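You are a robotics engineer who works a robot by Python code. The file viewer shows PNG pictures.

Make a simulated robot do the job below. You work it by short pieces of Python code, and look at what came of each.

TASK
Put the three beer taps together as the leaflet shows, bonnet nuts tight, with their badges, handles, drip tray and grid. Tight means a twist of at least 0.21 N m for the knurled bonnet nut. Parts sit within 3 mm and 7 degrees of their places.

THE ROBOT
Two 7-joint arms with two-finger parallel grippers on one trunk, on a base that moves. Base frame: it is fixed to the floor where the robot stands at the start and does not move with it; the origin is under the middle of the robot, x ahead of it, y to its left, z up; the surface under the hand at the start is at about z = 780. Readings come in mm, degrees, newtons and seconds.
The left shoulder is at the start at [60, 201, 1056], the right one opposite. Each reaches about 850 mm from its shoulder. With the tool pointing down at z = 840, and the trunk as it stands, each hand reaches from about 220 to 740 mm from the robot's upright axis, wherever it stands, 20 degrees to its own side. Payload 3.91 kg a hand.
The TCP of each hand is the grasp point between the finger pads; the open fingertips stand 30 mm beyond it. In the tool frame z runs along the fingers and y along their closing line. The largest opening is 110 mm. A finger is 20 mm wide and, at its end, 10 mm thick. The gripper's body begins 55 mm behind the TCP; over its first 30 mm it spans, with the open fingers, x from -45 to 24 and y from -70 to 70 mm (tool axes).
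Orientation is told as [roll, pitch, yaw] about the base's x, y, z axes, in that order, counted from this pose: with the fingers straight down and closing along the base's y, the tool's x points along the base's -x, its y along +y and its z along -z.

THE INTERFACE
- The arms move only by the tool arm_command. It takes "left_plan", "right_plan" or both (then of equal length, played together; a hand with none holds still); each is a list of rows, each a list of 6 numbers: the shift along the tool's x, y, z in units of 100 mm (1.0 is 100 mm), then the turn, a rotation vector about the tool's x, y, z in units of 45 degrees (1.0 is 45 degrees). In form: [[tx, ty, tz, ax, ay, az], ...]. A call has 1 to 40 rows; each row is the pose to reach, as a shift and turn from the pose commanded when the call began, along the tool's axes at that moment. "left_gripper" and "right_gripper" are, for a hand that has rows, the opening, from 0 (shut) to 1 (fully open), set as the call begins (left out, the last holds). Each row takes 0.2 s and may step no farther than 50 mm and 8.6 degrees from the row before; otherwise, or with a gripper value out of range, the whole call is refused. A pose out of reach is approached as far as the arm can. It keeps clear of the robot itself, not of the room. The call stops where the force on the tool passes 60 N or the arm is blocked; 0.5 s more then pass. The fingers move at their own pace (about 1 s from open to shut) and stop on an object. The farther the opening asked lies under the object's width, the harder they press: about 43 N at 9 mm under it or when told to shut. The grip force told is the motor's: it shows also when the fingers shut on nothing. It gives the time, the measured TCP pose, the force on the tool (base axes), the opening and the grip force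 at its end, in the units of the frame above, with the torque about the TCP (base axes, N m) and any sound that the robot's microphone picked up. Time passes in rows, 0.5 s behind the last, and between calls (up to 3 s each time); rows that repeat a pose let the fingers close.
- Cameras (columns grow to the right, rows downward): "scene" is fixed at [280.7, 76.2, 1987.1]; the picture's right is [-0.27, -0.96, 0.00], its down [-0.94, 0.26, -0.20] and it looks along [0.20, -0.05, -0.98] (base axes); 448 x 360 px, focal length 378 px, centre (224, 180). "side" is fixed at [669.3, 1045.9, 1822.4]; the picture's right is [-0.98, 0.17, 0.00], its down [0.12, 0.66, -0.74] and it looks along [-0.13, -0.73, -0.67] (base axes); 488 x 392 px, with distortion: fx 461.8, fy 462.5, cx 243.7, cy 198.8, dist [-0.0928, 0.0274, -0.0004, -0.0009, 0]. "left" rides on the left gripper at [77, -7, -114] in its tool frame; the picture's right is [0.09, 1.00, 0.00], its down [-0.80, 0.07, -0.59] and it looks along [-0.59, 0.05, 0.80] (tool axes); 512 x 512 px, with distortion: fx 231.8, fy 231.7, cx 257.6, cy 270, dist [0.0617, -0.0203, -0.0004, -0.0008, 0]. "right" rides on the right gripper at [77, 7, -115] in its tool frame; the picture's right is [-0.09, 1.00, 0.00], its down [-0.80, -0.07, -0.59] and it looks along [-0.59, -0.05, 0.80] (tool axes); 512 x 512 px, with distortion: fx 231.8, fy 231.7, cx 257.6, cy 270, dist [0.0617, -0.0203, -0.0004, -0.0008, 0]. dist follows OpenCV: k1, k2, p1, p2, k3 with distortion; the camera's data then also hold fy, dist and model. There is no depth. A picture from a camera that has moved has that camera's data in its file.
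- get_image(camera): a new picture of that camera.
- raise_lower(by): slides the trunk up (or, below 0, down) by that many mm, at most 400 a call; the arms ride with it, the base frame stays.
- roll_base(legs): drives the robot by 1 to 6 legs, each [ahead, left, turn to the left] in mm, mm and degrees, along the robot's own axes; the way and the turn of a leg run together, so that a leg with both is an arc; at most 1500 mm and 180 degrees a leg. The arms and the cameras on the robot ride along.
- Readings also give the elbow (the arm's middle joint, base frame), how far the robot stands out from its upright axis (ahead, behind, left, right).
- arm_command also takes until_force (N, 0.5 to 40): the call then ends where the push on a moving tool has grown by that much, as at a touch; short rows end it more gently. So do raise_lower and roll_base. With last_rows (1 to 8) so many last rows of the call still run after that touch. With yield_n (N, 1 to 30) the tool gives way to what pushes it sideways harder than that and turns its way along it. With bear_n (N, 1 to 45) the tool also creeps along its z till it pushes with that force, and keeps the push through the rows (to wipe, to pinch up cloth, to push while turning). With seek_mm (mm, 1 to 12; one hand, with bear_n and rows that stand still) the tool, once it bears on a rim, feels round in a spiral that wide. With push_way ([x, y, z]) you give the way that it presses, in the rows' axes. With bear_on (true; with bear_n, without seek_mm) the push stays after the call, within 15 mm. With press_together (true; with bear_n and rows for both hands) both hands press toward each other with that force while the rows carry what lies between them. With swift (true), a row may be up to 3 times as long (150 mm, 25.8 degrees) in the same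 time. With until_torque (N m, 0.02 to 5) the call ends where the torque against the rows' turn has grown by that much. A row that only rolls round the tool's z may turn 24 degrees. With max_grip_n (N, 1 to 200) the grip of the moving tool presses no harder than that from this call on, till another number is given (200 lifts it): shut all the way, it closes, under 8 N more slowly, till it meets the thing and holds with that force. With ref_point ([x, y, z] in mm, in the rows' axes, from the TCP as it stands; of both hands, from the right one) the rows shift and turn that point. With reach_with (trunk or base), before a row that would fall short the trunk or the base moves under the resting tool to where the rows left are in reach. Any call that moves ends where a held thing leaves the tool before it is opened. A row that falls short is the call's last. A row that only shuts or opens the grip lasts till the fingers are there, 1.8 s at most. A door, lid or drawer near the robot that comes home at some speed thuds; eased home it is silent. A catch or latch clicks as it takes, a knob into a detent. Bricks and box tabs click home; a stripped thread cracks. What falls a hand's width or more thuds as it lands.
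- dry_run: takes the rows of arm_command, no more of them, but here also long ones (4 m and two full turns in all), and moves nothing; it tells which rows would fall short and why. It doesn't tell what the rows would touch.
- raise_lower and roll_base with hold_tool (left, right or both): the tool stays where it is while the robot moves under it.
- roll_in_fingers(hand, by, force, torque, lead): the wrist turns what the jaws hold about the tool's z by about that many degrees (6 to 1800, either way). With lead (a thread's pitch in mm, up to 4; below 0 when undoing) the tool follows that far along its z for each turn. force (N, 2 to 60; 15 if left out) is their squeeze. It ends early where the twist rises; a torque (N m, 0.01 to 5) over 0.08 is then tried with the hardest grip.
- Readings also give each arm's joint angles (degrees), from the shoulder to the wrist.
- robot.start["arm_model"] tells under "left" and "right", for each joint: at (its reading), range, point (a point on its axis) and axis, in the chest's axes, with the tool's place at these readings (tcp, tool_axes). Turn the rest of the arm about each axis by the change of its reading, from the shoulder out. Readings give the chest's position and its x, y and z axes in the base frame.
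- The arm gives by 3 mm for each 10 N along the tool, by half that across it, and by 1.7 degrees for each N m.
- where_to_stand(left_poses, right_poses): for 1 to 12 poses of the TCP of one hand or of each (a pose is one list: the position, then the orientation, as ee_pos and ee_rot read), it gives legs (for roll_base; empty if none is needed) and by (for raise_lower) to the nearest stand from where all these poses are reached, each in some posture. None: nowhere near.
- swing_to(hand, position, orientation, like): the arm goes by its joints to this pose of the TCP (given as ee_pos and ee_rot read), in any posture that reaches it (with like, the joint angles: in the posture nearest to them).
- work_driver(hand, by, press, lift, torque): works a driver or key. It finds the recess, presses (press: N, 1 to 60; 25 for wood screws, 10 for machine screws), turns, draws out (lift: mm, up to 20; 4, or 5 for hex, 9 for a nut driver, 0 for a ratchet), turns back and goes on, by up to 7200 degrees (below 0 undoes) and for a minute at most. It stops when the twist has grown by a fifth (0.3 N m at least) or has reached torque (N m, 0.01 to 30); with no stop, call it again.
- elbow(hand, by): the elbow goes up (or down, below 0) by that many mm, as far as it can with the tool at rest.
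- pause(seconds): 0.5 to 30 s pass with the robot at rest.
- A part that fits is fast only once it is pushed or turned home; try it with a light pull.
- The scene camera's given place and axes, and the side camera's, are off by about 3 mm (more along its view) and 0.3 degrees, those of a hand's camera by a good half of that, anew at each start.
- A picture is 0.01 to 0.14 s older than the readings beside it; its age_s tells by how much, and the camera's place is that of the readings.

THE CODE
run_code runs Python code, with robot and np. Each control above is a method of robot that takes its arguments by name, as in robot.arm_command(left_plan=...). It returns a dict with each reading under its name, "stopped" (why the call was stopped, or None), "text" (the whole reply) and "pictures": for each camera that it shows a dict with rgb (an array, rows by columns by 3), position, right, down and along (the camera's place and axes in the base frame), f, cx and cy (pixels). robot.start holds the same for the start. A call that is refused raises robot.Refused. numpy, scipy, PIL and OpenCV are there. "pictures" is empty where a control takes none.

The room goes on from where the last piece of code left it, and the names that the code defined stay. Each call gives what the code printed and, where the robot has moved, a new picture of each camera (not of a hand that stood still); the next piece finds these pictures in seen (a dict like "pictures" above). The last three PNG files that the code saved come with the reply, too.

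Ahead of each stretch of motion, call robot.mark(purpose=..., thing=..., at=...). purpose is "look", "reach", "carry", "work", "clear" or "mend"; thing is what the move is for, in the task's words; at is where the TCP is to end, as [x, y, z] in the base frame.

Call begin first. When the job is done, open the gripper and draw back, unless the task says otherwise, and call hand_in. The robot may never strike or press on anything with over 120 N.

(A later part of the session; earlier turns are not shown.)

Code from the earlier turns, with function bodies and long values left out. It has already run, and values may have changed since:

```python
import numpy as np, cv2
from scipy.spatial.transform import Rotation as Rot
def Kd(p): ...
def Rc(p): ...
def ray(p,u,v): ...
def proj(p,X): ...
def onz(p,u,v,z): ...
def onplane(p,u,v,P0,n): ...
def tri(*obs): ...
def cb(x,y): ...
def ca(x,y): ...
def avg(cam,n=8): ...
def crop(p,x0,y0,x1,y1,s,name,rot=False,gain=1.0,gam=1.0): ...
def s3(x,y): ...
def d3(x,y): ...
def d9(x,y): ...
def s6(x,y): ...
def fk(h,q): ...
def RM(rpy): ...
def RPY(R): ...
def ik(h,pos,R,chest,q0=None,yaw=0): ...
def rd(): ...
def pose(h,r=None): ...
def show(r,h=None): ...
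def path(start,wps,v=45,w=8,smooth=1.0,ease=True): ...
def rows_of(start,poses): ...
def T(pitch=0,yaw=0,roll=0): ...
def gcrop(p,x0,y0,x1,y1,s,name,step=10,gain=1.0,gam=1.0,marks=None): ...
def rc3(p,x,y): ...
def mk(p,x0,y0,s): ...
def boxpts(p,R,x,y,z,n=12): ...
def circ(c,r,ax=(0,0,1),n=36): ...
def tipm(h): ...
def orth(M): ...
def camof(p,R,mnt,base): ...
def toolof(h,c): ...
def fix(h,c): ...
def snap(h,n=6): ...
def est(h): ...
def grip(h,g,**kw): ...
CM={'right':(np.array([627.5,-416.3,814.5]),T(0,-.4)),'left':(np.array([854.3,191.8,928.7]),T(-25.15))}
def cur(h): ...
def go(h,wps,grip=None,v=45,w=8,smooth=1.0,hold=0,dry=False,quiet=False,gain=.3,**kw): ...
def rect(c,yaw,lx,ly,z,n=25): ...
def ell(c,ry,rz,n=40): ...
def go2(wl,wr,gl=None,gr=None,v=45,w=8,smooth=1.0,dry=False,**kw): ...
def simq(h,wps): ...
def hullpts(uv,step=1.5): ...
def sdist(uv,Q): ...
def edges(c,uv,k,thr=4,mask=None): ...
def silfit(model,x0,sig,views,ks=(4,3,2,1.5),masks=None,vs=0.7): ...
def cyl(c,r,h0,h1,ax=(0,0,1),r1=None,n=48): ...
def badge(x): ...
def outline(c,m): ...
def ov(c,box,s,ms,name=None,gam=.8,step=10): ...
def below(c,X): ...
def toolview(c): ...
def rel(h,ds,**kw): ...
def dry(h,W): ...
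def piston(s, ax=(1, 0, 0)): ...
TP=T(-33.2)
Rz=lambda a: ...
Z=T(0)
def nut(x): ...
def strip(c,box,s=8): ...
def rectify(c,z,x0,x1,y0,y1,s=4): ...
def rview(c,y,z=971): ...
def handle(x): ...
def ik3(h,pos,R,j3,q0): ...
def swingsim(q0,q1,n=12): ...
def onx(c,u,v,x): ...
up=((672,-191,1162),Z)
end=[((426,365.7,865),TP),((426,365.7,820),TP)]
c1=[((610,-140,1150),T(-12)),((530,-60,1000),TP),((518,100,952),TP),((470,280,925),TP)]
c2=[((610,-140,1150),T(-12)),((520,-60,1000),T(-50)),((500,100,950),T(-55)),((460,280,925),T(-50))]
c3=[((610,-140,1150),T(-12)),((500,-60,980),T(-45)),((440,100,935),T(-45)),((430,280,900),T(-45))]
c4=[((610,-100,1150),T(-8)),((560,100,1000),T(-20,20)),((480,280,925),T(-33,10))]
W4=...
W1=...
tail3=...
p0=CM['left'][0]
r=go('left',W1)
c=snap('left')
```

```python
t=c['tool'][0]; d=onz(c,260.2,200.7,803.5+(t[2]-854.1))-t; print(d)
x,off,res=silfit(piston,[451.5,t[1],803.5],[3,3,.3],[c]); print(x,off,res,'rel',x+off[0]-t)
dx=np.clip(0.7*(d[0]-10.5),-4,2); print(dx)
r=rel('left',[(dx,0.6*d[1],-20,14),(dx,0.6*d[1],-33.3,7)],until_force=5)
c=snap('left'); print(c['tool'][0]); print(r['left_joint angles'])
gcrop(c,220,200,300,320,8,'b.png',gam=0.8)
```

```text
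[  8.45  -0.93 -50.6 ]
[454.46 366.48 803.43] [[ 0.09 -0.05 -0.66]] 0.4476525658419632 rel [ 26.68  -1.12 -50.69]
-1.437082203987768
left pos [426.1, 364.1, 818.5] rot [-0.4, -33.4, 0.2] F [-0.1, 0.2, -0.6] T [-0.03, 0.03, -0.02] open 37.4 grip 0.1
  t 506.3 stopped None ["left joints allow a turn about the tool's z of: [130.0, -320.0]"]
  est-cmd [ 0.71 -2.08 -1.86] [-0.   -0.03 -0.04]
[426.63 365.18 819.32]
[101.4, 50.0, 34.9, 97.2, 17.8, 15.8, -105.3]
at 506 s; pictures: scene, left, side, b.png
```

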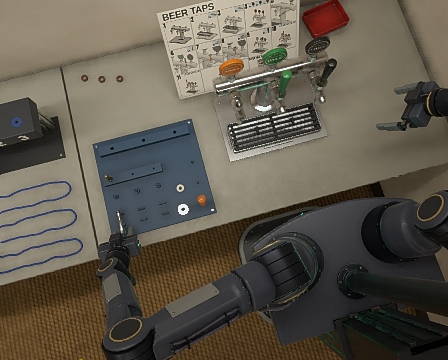

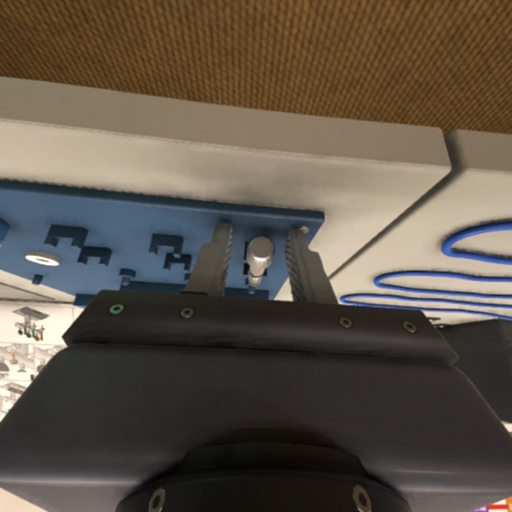

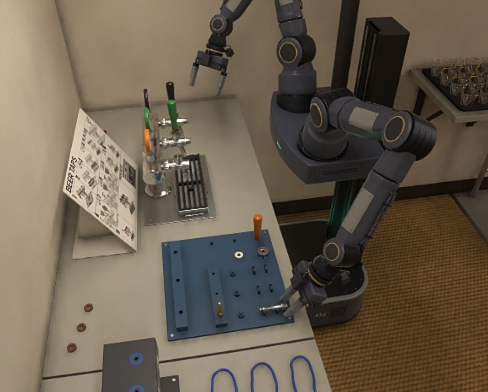

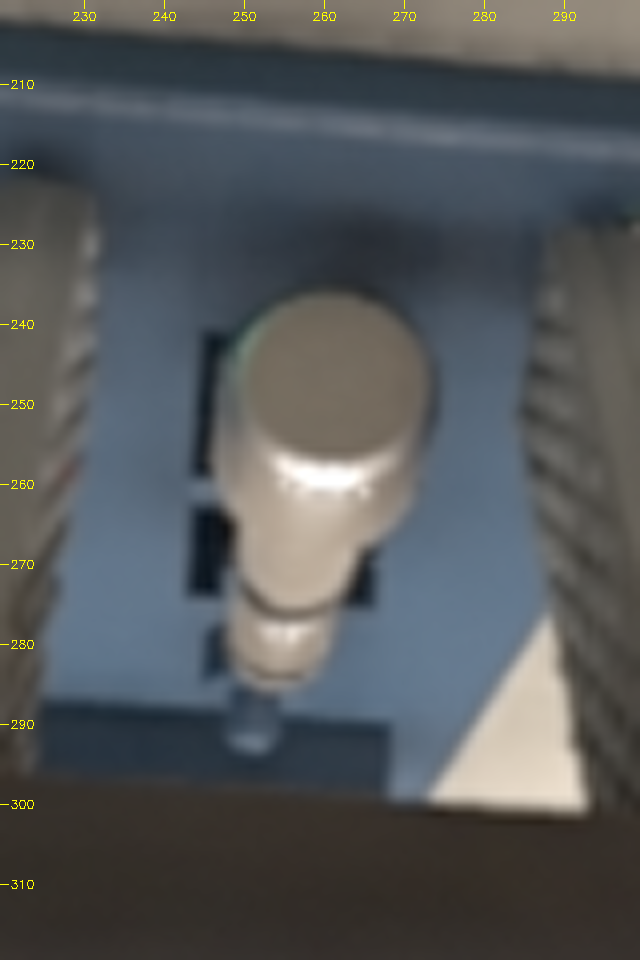

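```python
r=rel('left',[(0,0.9,0.2)],grip=0.0,hold=4,max_grip_n=45)
c=snap('left'); P3g=c; gcrop(c,220,200,300,320,8,'b.png',gam=0.8)
CM['left']=est('left'); p0=CM['left'][0]; print(p0)
W=[(p0+[0,0,28],TP,18),(np.array([480,270,935.]),TP),(np.array([518,100,952.]),TP),(np.array([532,-30,983.]),TP),(np.array([541,-69,986.]),T(-33.2,0.5),20)]
r=go('left',W,dry=True)
r=dry('left',[w[:2] for w in W]+tail3[5:])
r=dry('left',[w[:2] for w in W]+tail3[5:7]+[((590,130,975),T(-10)),((612,365,895),Z)])
```

```text
left pos [426.6, 364.2, 818.7] rot [-0.4, -33.4, 0.1] F [0.7, 0.7, -0.2] T [-0.01, 0.0, -0.01] open 17.4 grip 43.1
  t 508.1 stopped None ["left joints allow a turn about the tool's z of: [130.0, -320.0]"]
  est-cmd [ 0.26 -1.31 -0.21] [-0.04  0.05 -0.08]
[426.62 364.23 818.91]
15 every row is in reach
every row is in reach
every row is in reach
at 508 s; pictures: scene, left, side, b.png
```

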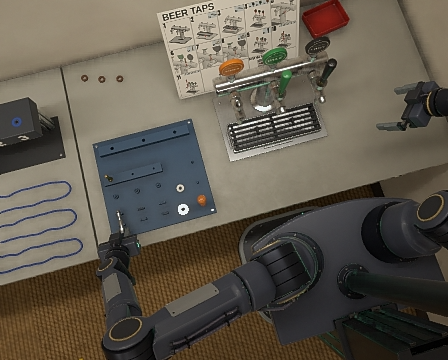

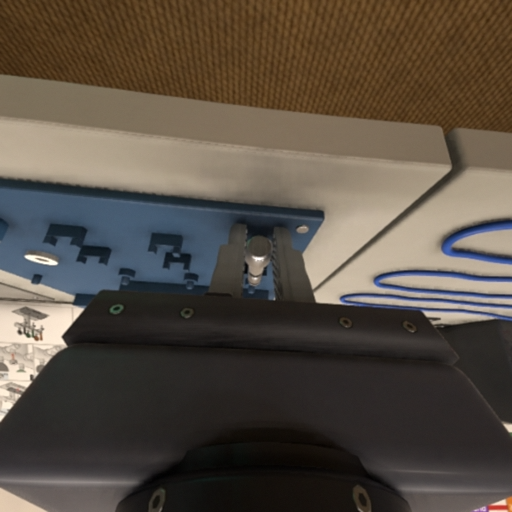

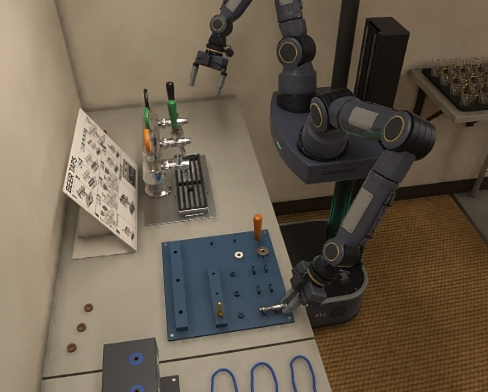

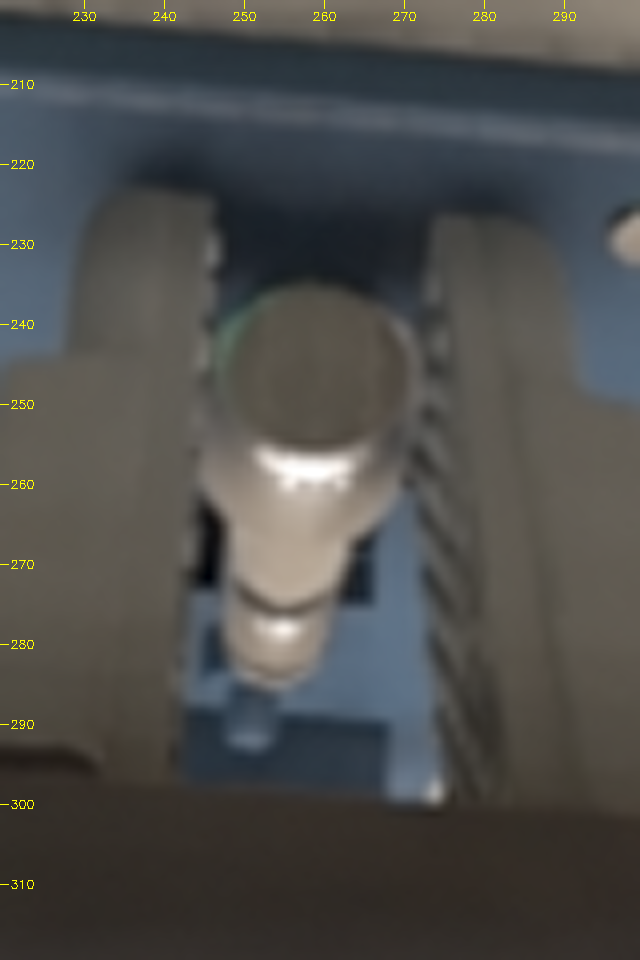

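```python
robot.mark(purpose='carry',thing='piston of the left tap',at=[614,-70.5,986.5])
W[-1]=(np.array([541,-69.5,986.3]),T(-33.3,0.0),20)
r=go('left',W); print(r['left_joint angles'])
c=snap('left'); print(c['tool'][0]); 
gcrop(c,220,230,290,300,12,'a.png',gam=0.8,step=5)
```

```text
left pos [543.4, -70.6, 984.8] rot [-0.3, -33.1, 0.2] F [-0.2, -0.3, -1.2] T [0.02, 0.02, 0.0] open 17.4 grip 42.5
  t 512.1 stopped None ["left joints allow a turn about the tool's z of: [110.0, -280.0]"]
  est-cmd [ 2.57 -1.1  -1.5 ] [-0.18  0.13  0.11]
[34.3, 37.3, 54.0, 141.6, 65.7, -53.9, -73.7]
[543.73 -70.6  984.81]
at 512 s; pictures: scene, left, side, a.png
```

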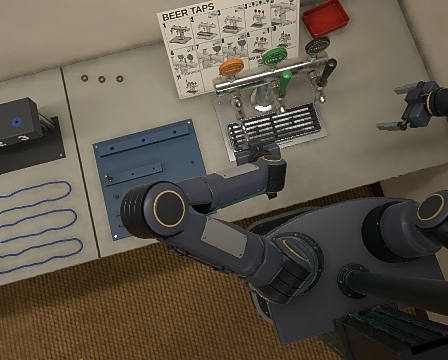

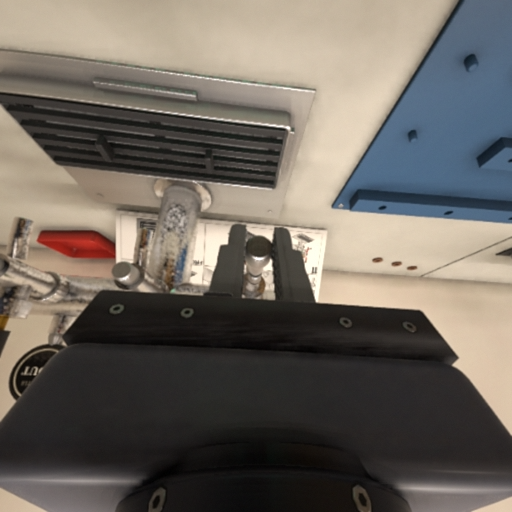

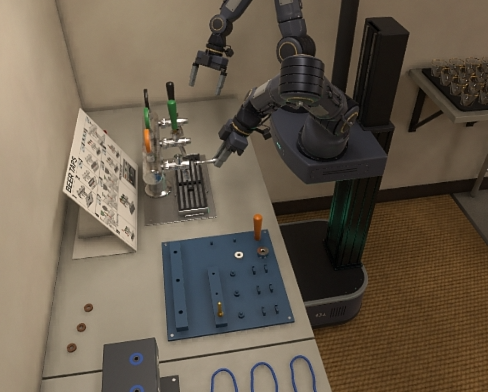

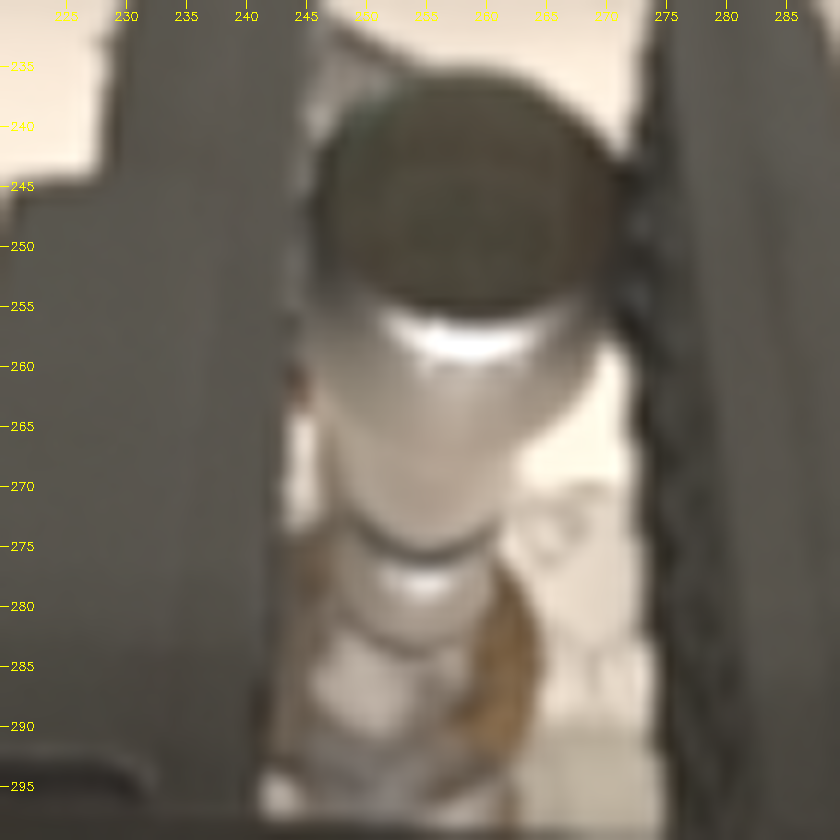

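```python
t=c['tool'][0]; M=onx(c,252.0,285.2,640.5); Rg=onx(c,253.9,277.9,t[0]+78); Hd=onx(c,258.5,245.6,t[0]+10)
print(t,'mouth',M,'ring',Rg,'head',Hd,'mouth-ring',M-Rg)
ax=Rg-Hd; yaw=np.degrees(np.arctan2(ax[1],ax[0])); print(yaw)
CM['left']=est('left'); p,R=CM['left']
dyaw=-0.7*yaw; R2=Rot.from_rotvec(np.radians([0,0,dyaw])).as_matrix()@R
dy=(M-Rg)[1]-np.radians(dyaw)*80; dz=(M-Rg)[2]-0.35; print(dy,dz)
r=go('left',[(p+[5.5,0.7*dy,0.8*dz],R2,6)])
c=snap('left'); t=c['tool'][0]; print(t,np.degrees(Rot.from_matrix(c['tool'][1]@TP.T).as_rotvec()))
gcrop(c,220,250,290,300,14,'a.png',gam=0.8,step=5)
```

```text
[543.73 -70.6  984.81] mouth [640.5  -70.34 970.35] ring [621.73 -69.64 968.7 ] head [553.73 -70.73 968.6 ] mouth-ring [18.77 -0.7   1.65]
0.9142507286588135
0.19841687199053548 1.2956328969383093
left pos [547.3, -67.7, 986.6] rot [-0.2, -33.0, -0.3] F [-0.2, 0.0, -0.5] T [0.0, 0.02, -0.02] open 17.4 grip 43.1
  t 512.8 stopped None ["left joints allow a turn about the tool's z of: [110.0, -280.0]"]
  est-cmd [-0.99  1.79  1.29] [0.06 0.13 0.13]
[548.85 -69.64 987.65] [-0.06  0.13 -0.4 ]
at 513 s; pictures: scene, left, side, a.png
```

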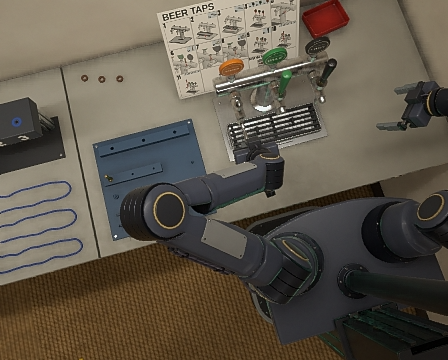

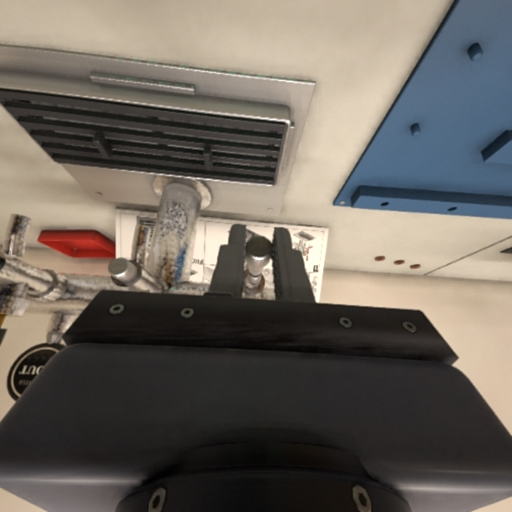

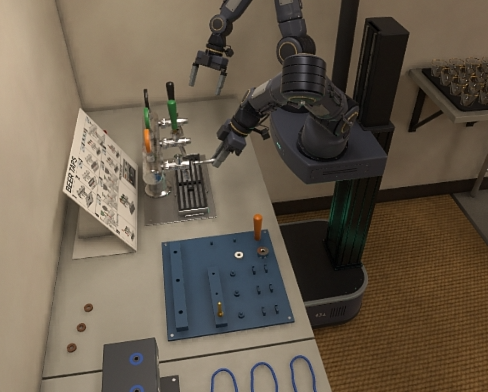

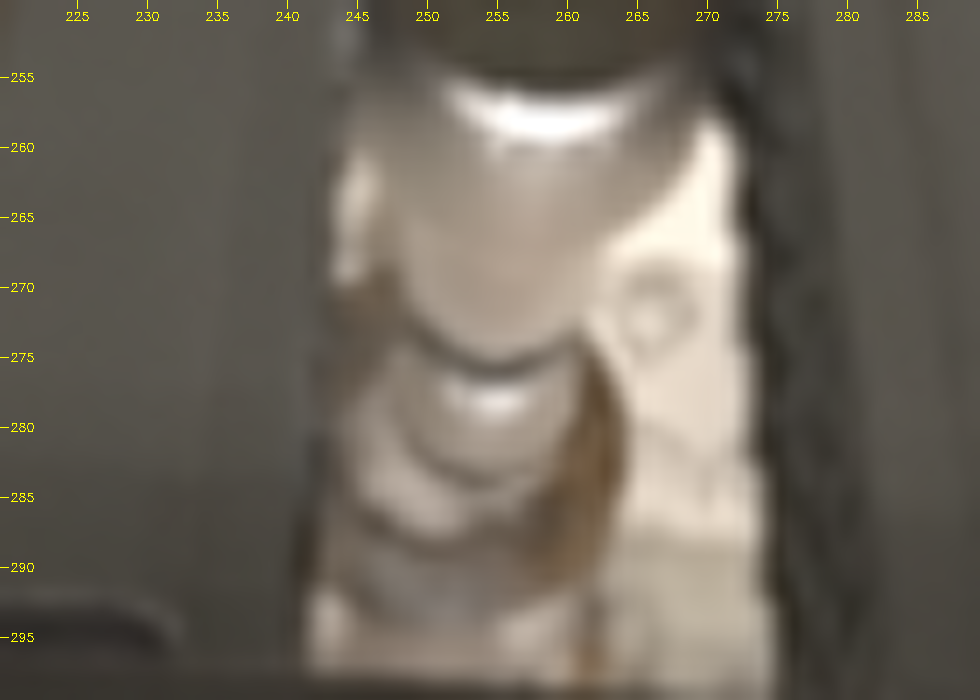

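```python
robot.mark(purpose='work',thing='piston of the left tap',at=[614,-70.5,986.5])
r=rel('left',[(4,-1.1,-0.7,3),(56,-1.1,-0.7,5),(73,-1.1,-0.7,3)],until_force=10)
c=snap('left'); t=c['tool'][0]; print(t,np.degrees(Rot.from_matrix(c['tool'][1]@TP.T).as_rotvec()))
gcrop(c,220,215,290,300,10,'a.png',gam=0.8,step=5)
```

```text
left pos [616.1, -69.1, 985.3] rot [-0.1, -33.4, -0.5] F [-5.4, 0.9, -1.9] T [-0.01, 0.06, 0.04] open 17.5 grip 43.0
  t 517.4 stopped stopped in row 19 (left hand): the force on the tool changed by as much as was asked; the commanded pose now lies on the row's line, as far along as the tool got ["left joints allow a turn about the tool's z of: [90.0, -300.0]", "stopped in row 19 (left hand): the force on the tool changed by as much as was asked; the commanded pose now lies on the row's line, as far along as the tool got"]
  est-cmd [-4.91 -0.14 -0.69] [ 0.06 -0.34 -0.15]
[616.22 -70.72 986.17] [-0.02 -0.14 -0.54]
at 517 s; pictures: scene, left, side, a.png
```

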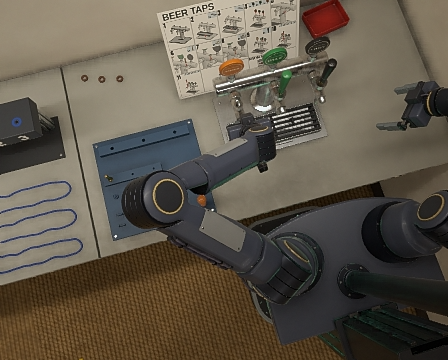

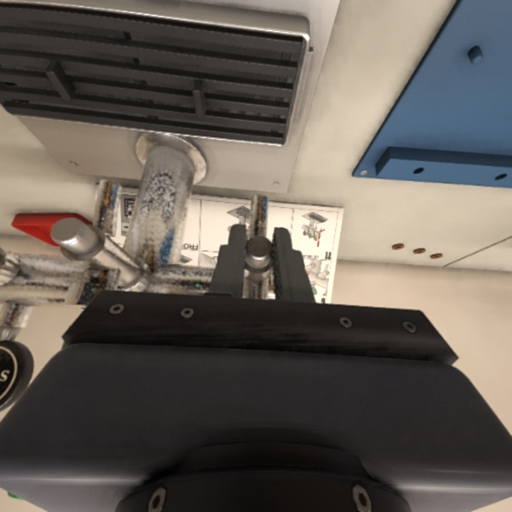

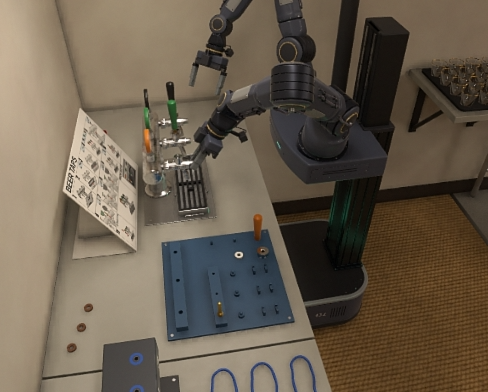

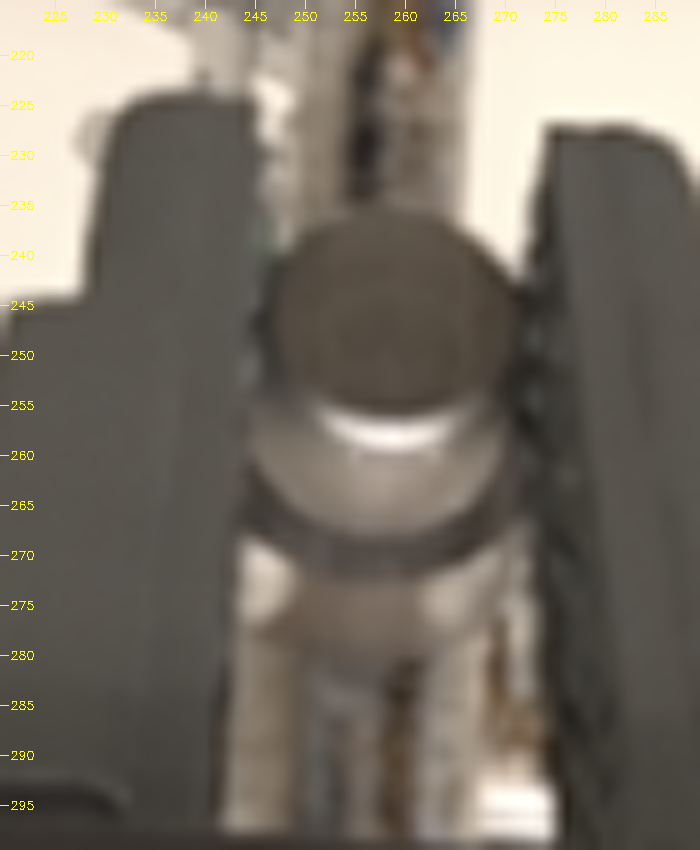

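```python
print(rd()['left_joint angles'])
CM['left']=est('left'); p0=CM['left'][0]; Ry=T(0,38)
W=[(p0+[-27,0,25],TP,25),(np.array([575,40,1010.]),T(-20,10)),(np.array([598,200,965.]),T(-4,28)),(np.array([612,348,920.]),Ry),(np.array([612.5,364.5,895.]),Ry,25)]
r=dry('left',[w[:2] for w in W]+[((612.4,365,860),Ry),((612.4,365,930),Ry),((640,100,1060),T(0,15)),((671,-70,1094),Z)])
r2=go('left',W,dry=True)
if 'every row' in r['text'] and 'every row' in r2['text']:
    robot.mark(purpose='clear',thing='piston of the left tap',at=[float(x) for x in p0+[-27,0,25]])
    r=rel('left',[(-2.2,0,0)],grip=0.27,hold=2)
    CM['left']=est('left')
    robot.mark(purpose='reach',thing='lever of the left tap',at=[612.5,365,862])
    r=go('left',W); print(r['left_joint angles'])
    c=snap('left'); print(c['tool'][0]); gcrop(c,220,170,300,290,8,'a.png',gam=0.8,step=5)
```

```text
[32.0, 41.3, 50.0, 127.9, 69.6, -49.7, -86.1]
every row is in reach
14 every row is in reach
left pos [614.0, -69.9, 986.1] rot [-0.1, -33.3, -0.5] F [-0.2, 0.4, -0.7] T [-0.01, 0.01, 0.0] open 29.4 grip 0.1
  t 518.8 stopped None ["left joints allow a turn about the tool's z of: [90.0, -300.0]"]
  est-cmd [0.22 0.77 0.42] [-0.03  0.09 -0.  ]
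left pos [612.3, 360.5, 897.9] rot [0.1, 0.1, 38.2] F [0.2, 0.0, 0.4] T [0.0, 0.0, 0.0] open 29.4 grip 0.0
  t 522.6 stopped None ["left joints allow a turn about the tool's z of: [10.0, -350.0]"]
  est-cmd [ 0.22 -2.97  3.39] [0.06 0.18 0.13]
[64.4, 56.1, 44.5, 62.9, 122.8, -67.2, -159.5]
[613.14 362.56 898.88]
at 523 s; pictures: scene, left, side, a.png
```

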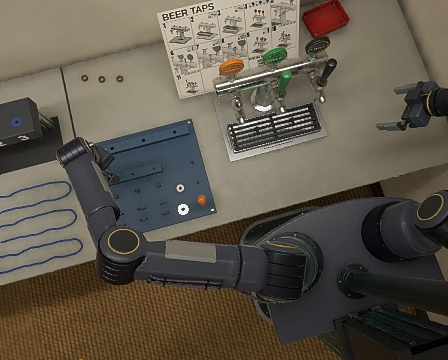

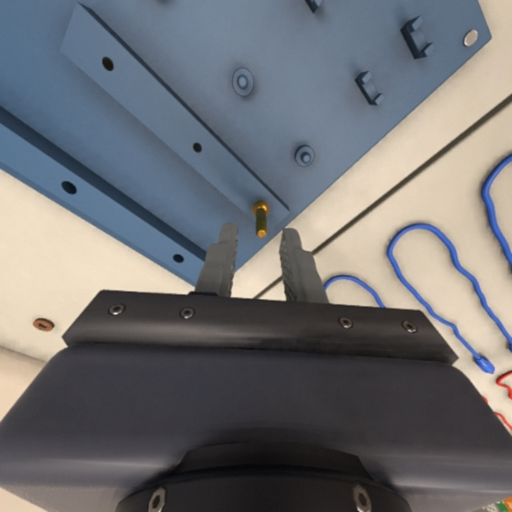

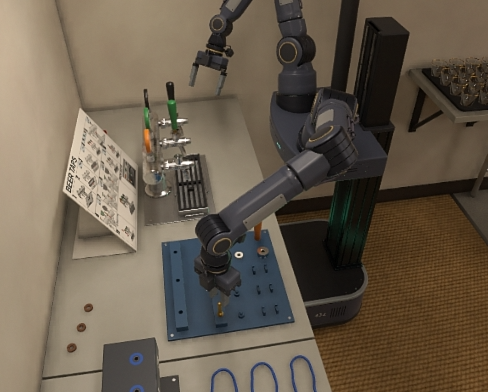

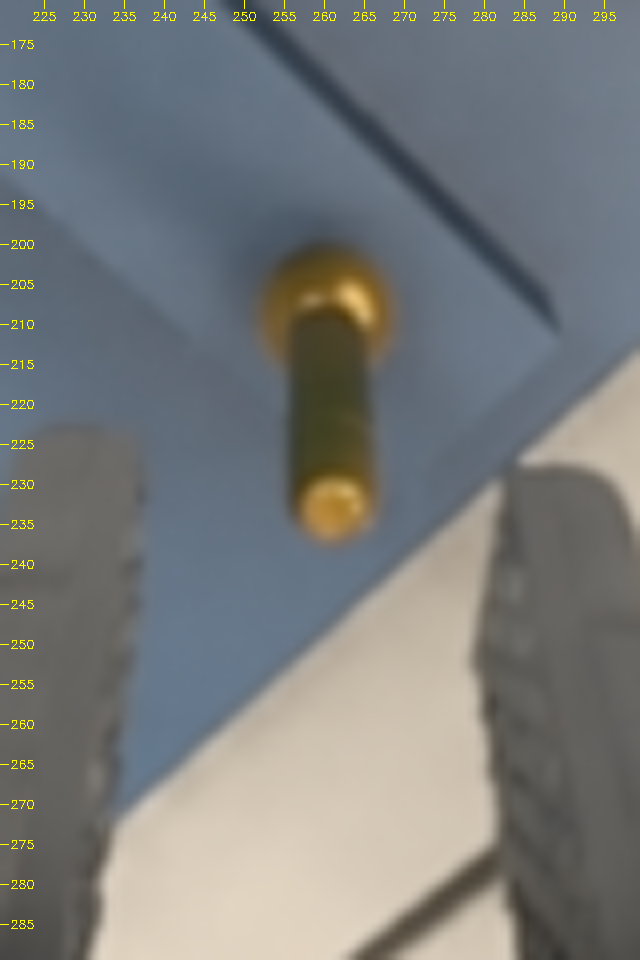

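```python
t=c['tool'][0]
a=onz(c,260.3,208.3,810)-t; b=onz(c,261,233,858.5)-t; print(a,b)
d=(a+b)/2
r=rel('left',[(0.7*d[0],0.7*d[1],-8,12),(0.7*d[0],0.7*d[1],-36,15)],until_force=5)
c=snap('left'); t=c['tool'][0]; print(t,r['left_joint angles']); gcrop(c,220,190,300,290,8,'a.png',gam=0.8,step=5)
```

```text
[ -0.62   2.45 -88.88] [ -0.56   2.26 -40.38]
left pos [612.2, 365.5, 861.0] rot [0.1, 0.1, 38.2] F [0.3, 0.6, -0.2] T [0.01, 0.01, -0.02] open 29.4 grip 0.1
  t 524.5 stopped None ["left joints allow a turn about the tool's z of: [10.0, -350.0]"]
  est-cmd [ 0.08  1.75 -1.49] [-0.02 -0.02 -0.02]
[612.57 364.35 860.8 ] [64.4, 60.3, 43.2, 61.3, 120.9, -64.3, -159.6]
at 524 s; pictures: scene, left, side, a.png
```

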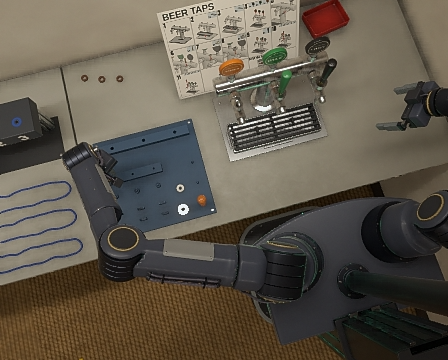

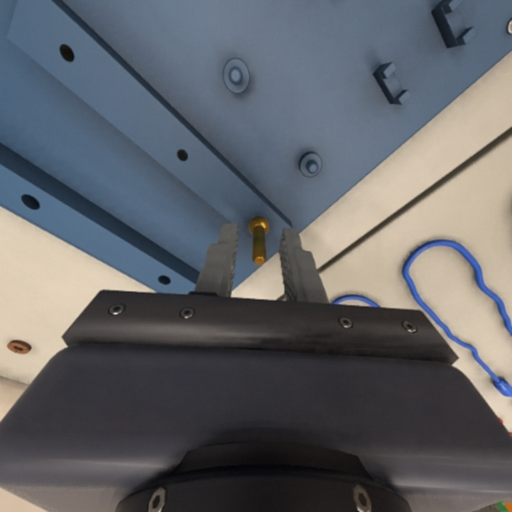

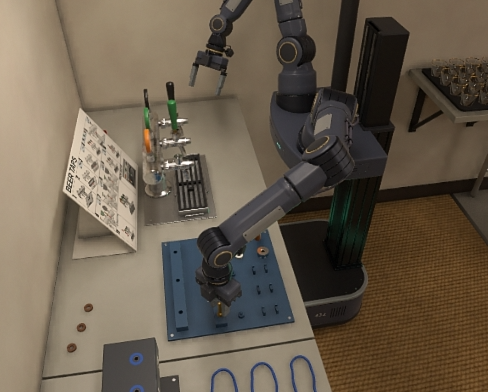

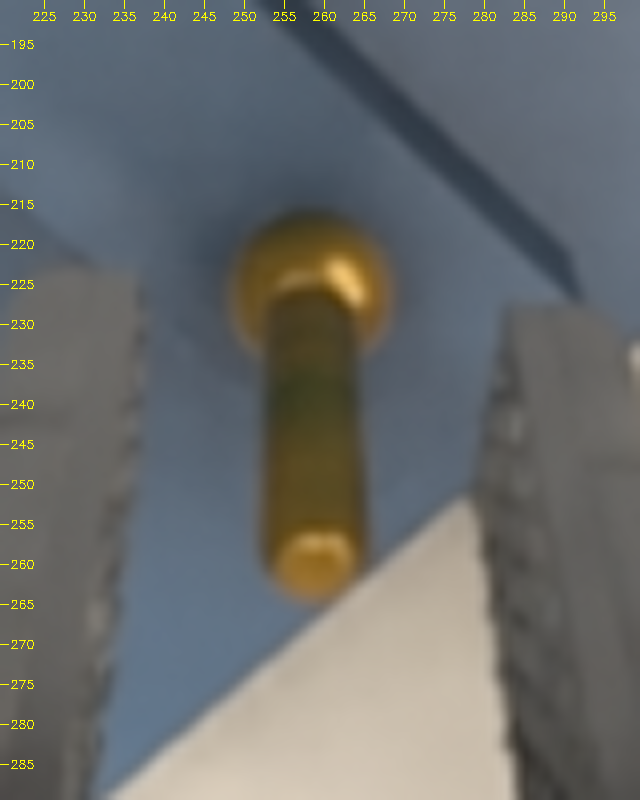

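```python
r=grip('left',0.0,max_grip_n=45)
c=snap('left'); LV3=c; gcrop(c,220,190,300,290,8,'b.png',gam=0.8,step=5)
CM['left']=est('left'); p0,R0=CM['left']
W=[(p0+[0,0,12],R0,12),(p0+[0,0,45],R0,25),(np.array([625,230,1020.]),T(0,28)),(np.array([650,50,1105.]),T(0,10)),(np.array([666,-45,1106.]),Z),(np.array([670,-70.7,1093.]),Z,20)]
rr=go('left',W,dry=True)
if 6<r['left_opening']<9 and 'every row' in rr['text']:
    robot.mark(purpose='carry',thing='lever of the left tap',at=[670,-70.7,1045])
    r=go('left',W); print(r['left_joint angles'])
    c=snap('left'); print(c['tool'][0]); gcrop(c,230,140,290,245,10,'a.png',gam=0.8,step=5)
```

```text
left pos [612.5, 365.6, 860.8] rot [0.0, 0.1, 38.2] F [0.3, -0.1, 1.1] T [0.0, 0.01, 0.0] open 7.5 grip 42.6
  t 525.5 stopped None ["left joints allow a turn about the tool's z of: [10.0, -350.0]"]
16 every row is in reach
left pos [664.7, -71.8, 1092.2] rot [-0.1, -0.2, -0.1] F [0.7, -0.5, 0.3] T [0.01, -0.04, -0.01] open 7.6 grip 42.6
  t 529.6 stopped None ["left joints allow a turn about the tool's z of: [40.0, -330.0]"]
  est-cmd [-4.01 -0.65 -0.17] [-0.09 -0.17 -0.11]
[22.9, 44.5, 57.2, 86.3, 125.9, -83.6, -137.1]
[ 667.28  -70.9  1093.47]
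at 530 s; pictures: scene, left, side, b.png, a.png
```

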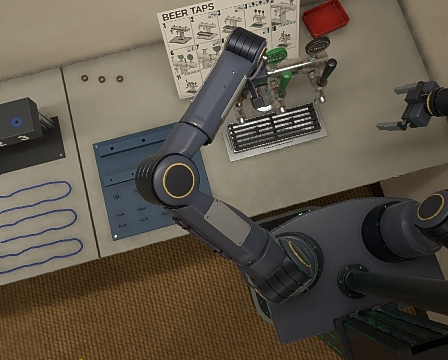

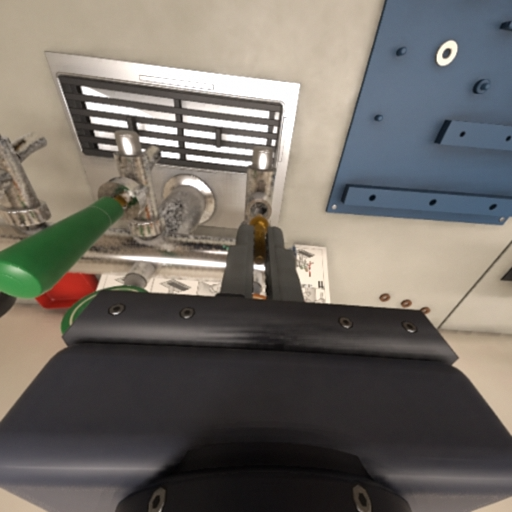

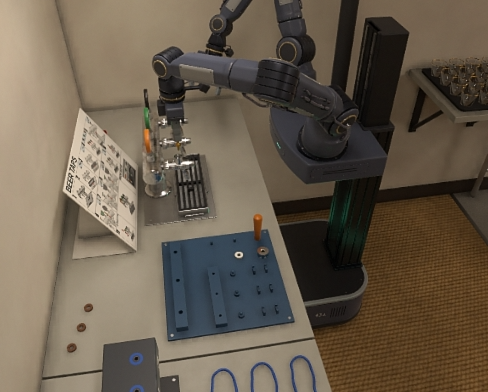

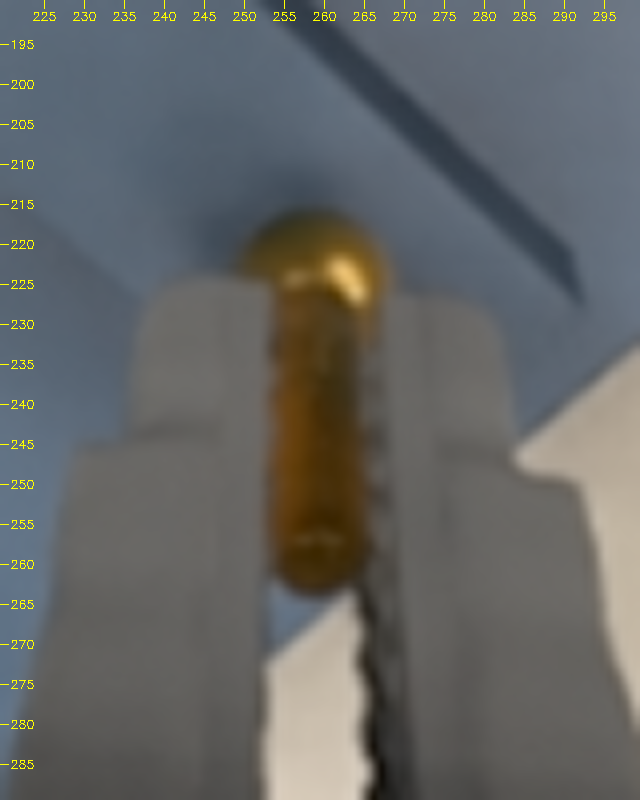

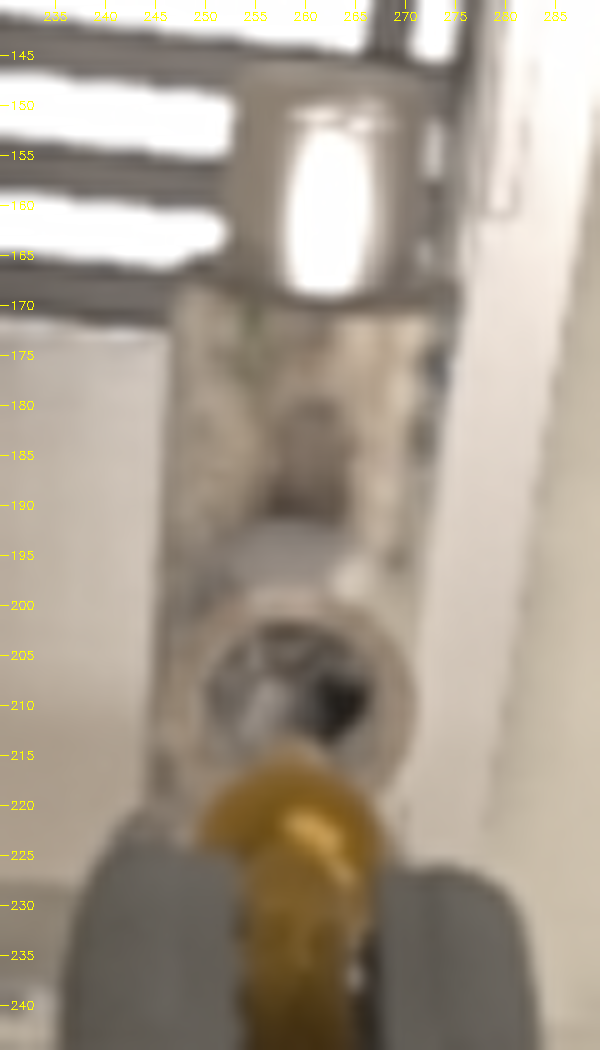

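```python
t=c['tool'][0]; B=onz(c,258.4,210.2,1002+0.6); A=onz(c,258.6,225.3,t[2]-51.3); d=B-A; print(B,A,d); Arel=A-t
r=rel('left',[(0.7*d[0],0.7*d[1],-5,6),(0.7*d[0],0.7*d[1],-18,8)],until_force=4)
c=snap('left'); t=c['tool'][0]; print(t); gcrop(c,230,170,290,250,12,'a.png',gam=0.8,step=5,marks=[circ([Arel[0]+t[0],Arel[1]+t[1],1002],11),circ([Arel[0]+t[0],Arel[1]+t[1],1002],7.8)])
```

```text
[ 671.41  -70.54 1002.6 ] [ 667.57  -70.81 1042.17] [  3.84   0.27 -39.57]
left pos [668.7, -69.8, 1074.8] rot [-0.1, -0.2, -0.1] F [-0.3, 0.2, -0.4] T [-0.01, -0.02, 0.02] open 7.6 grip 43.0
  t 530.9 stopped None ["left joints allow a turn about the tool's z of: [40.0, -330.0]"]
  est-cmd [0.65 1.55 0.09] [-0.06 -0.07  0.04]
[ 669.96  -69.42 1075.05]
at 531 s; pictures: scene, left, side, a.png
```

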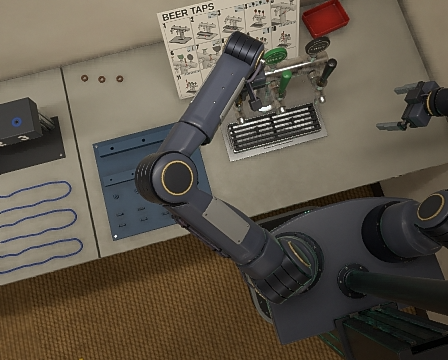

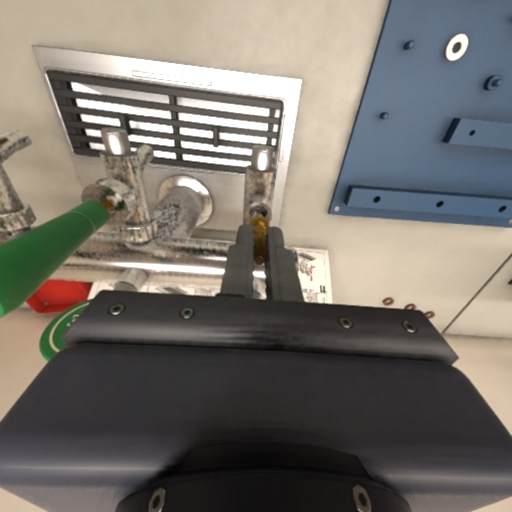

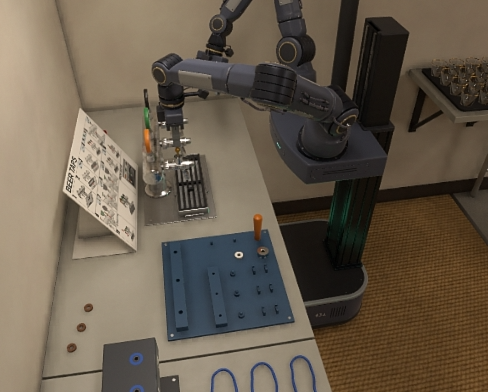

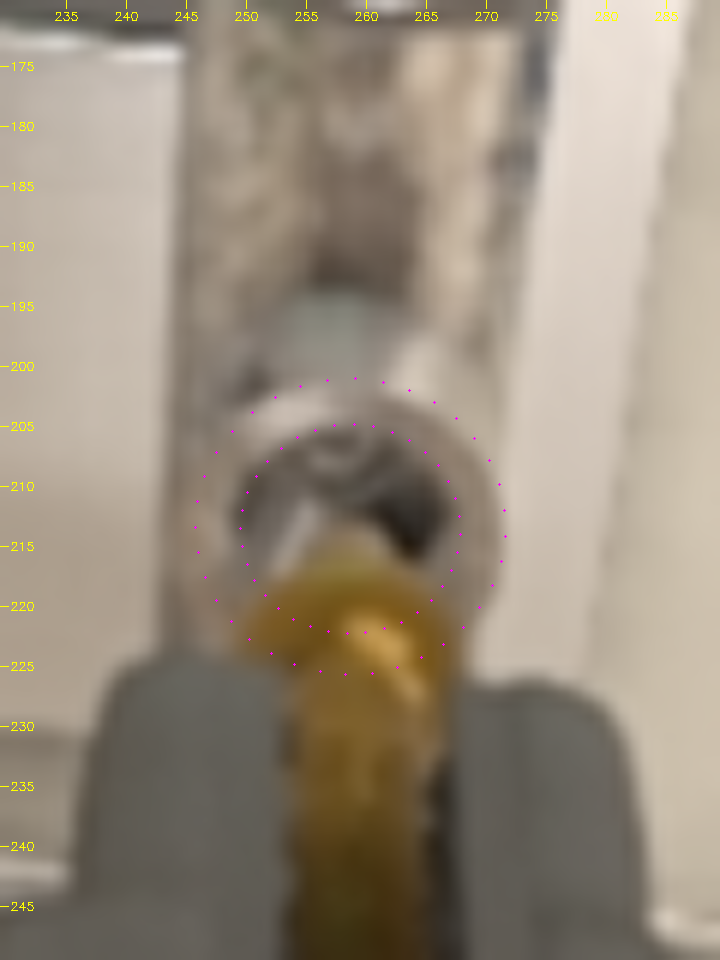

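```python
r=rel('left',[(0.2,-0.4,-4,4),(0.2,-0.4,-37,4)],until_force=5)
c=snap('left'); t=c['tool'][0]; print(t); gcrop(c,220,160,300,270,9,'a.png',gam=0.8,step=5)
```

```text
left pos [670.7, -70.0, 1044.8] rot [-0.2, -0.1, -0.1] F [-0.6, -0.5, 1.3] T [-0.03, 0.02, -0.01] open 7.6 grip 43.2
  t 533.6 stopped stopped in row 11 (left hand): the force on the tool changed by as much as was asked; the commanded pose now lies on the row's line, as far along as the tool got ["left joints allow a turn about the tool's z of: [40.0, -330.0]", "stopped in row 11 (left hand): the force on the tool changed by as much as was asked; the commanded pose now lies on the row's line, as far along as the tool got"]
  est-cmd [ 1.68 -0.04  6.99] [-0.08  0.09 -0.06]
[ 671.72  -70.09 1045.04]
at 534 s; pictures: scene, left, side, a.png
```

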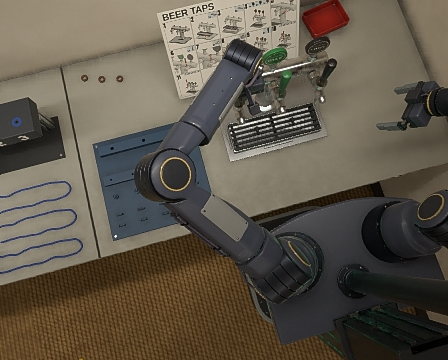

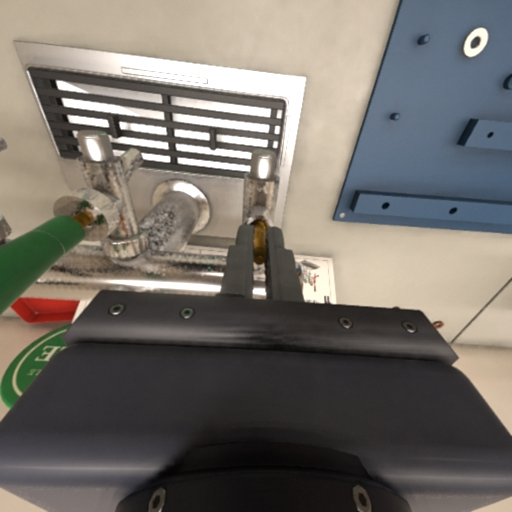

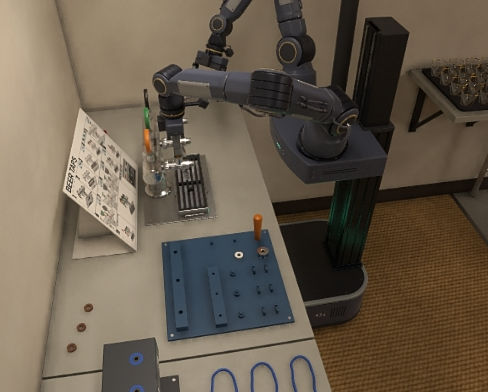

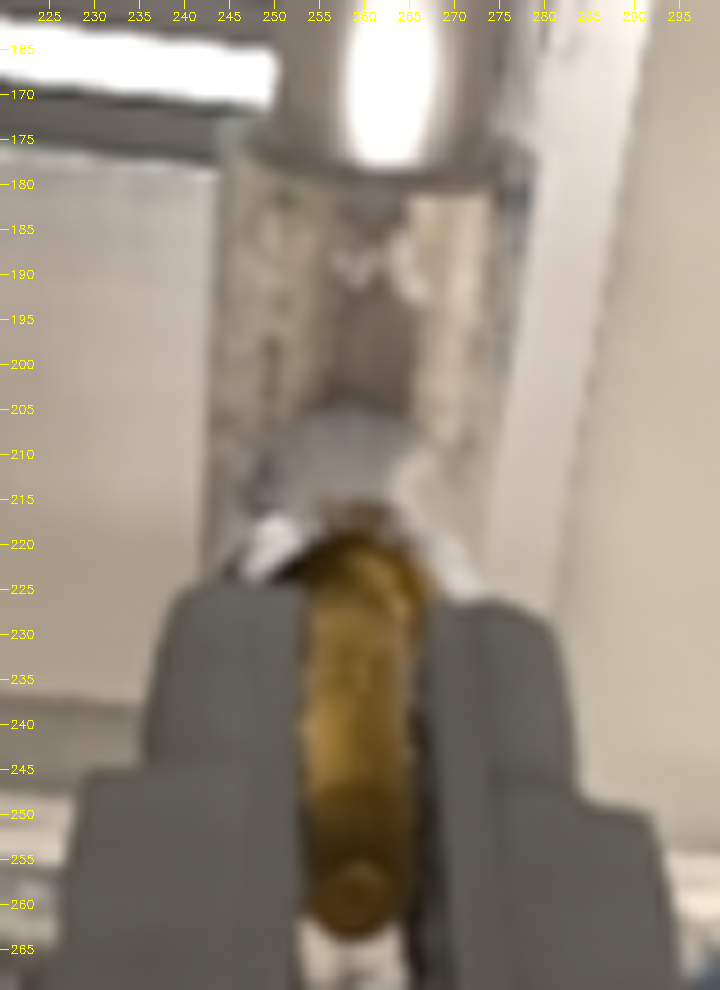

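```python
CM['left']=est('left'); p0=CM['left'][0]
Y15=T(0,15)
W=[(p0+[0,0,47],Z,25),(np.array([615,40,1060.]),T(0,7)),(np.array([537,150,915.]),Y15),(np.array([529.5,158.4,870.]),Y15,30),(np.array([529.5,158.4,847.]),Y15,20)]
r=dry('left',[w[:2] for w in W]+[((528.5,158.4,815),Y15)])
if 'every row' in r['text']:
    robot.mark(purpose='clear',thing='lever of the left tap',at=[671,-70,1092])
    r=grip('left',0.33)
    c=snap('left'); gcrop(c,220,190,300,290,8,'b.png',gam=0.8,step=5)
    CM['left']=est('left')
    robot.mark(purpose='reach',thing='washer of the left tap',at=[528.5,158.4,818.5])
    r=go('left',W); print(r['left_joint angles'])
    c=snap('left'); print(c['tool'][0]); gcrop(c,220,190,300,270,10,'a.png',gam=1,step=5)
```

```text
every row is in reach
left pos [672.2, -69.7, 1043.5] rot [-0.2, 0.1, -0.2] F [-0.4, -0.1, 0.4] T [0.0, -0.04, -0.01] open 36.6 grip 0.0
  t 534.4 stopped None ["left joints allow a turn about the tool's z of: [40.0, -330.0]"]
left pos [528.8, 158.4, 846.9] rot [0.0, 0.0, 14.8] F [0.5, 0.0, 0.3] T [0.03, 0.01, -0.01] open 36.6 grip 0.1
  t 538.0 stopped None ["left joints allow a turn about the tool's z of: [30.0, -350.0]"]
  est-cmd [-0.35  0.02  0.1 ] [ 0.01  0.   -0.21]
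[63.6, 48.4, 40.0, 110.6, 102.6, -45.8, -137.5]
[529.51 158.44 847.3 ]
at 538 s; pictures: scene, left, side, b.png, a.png
```

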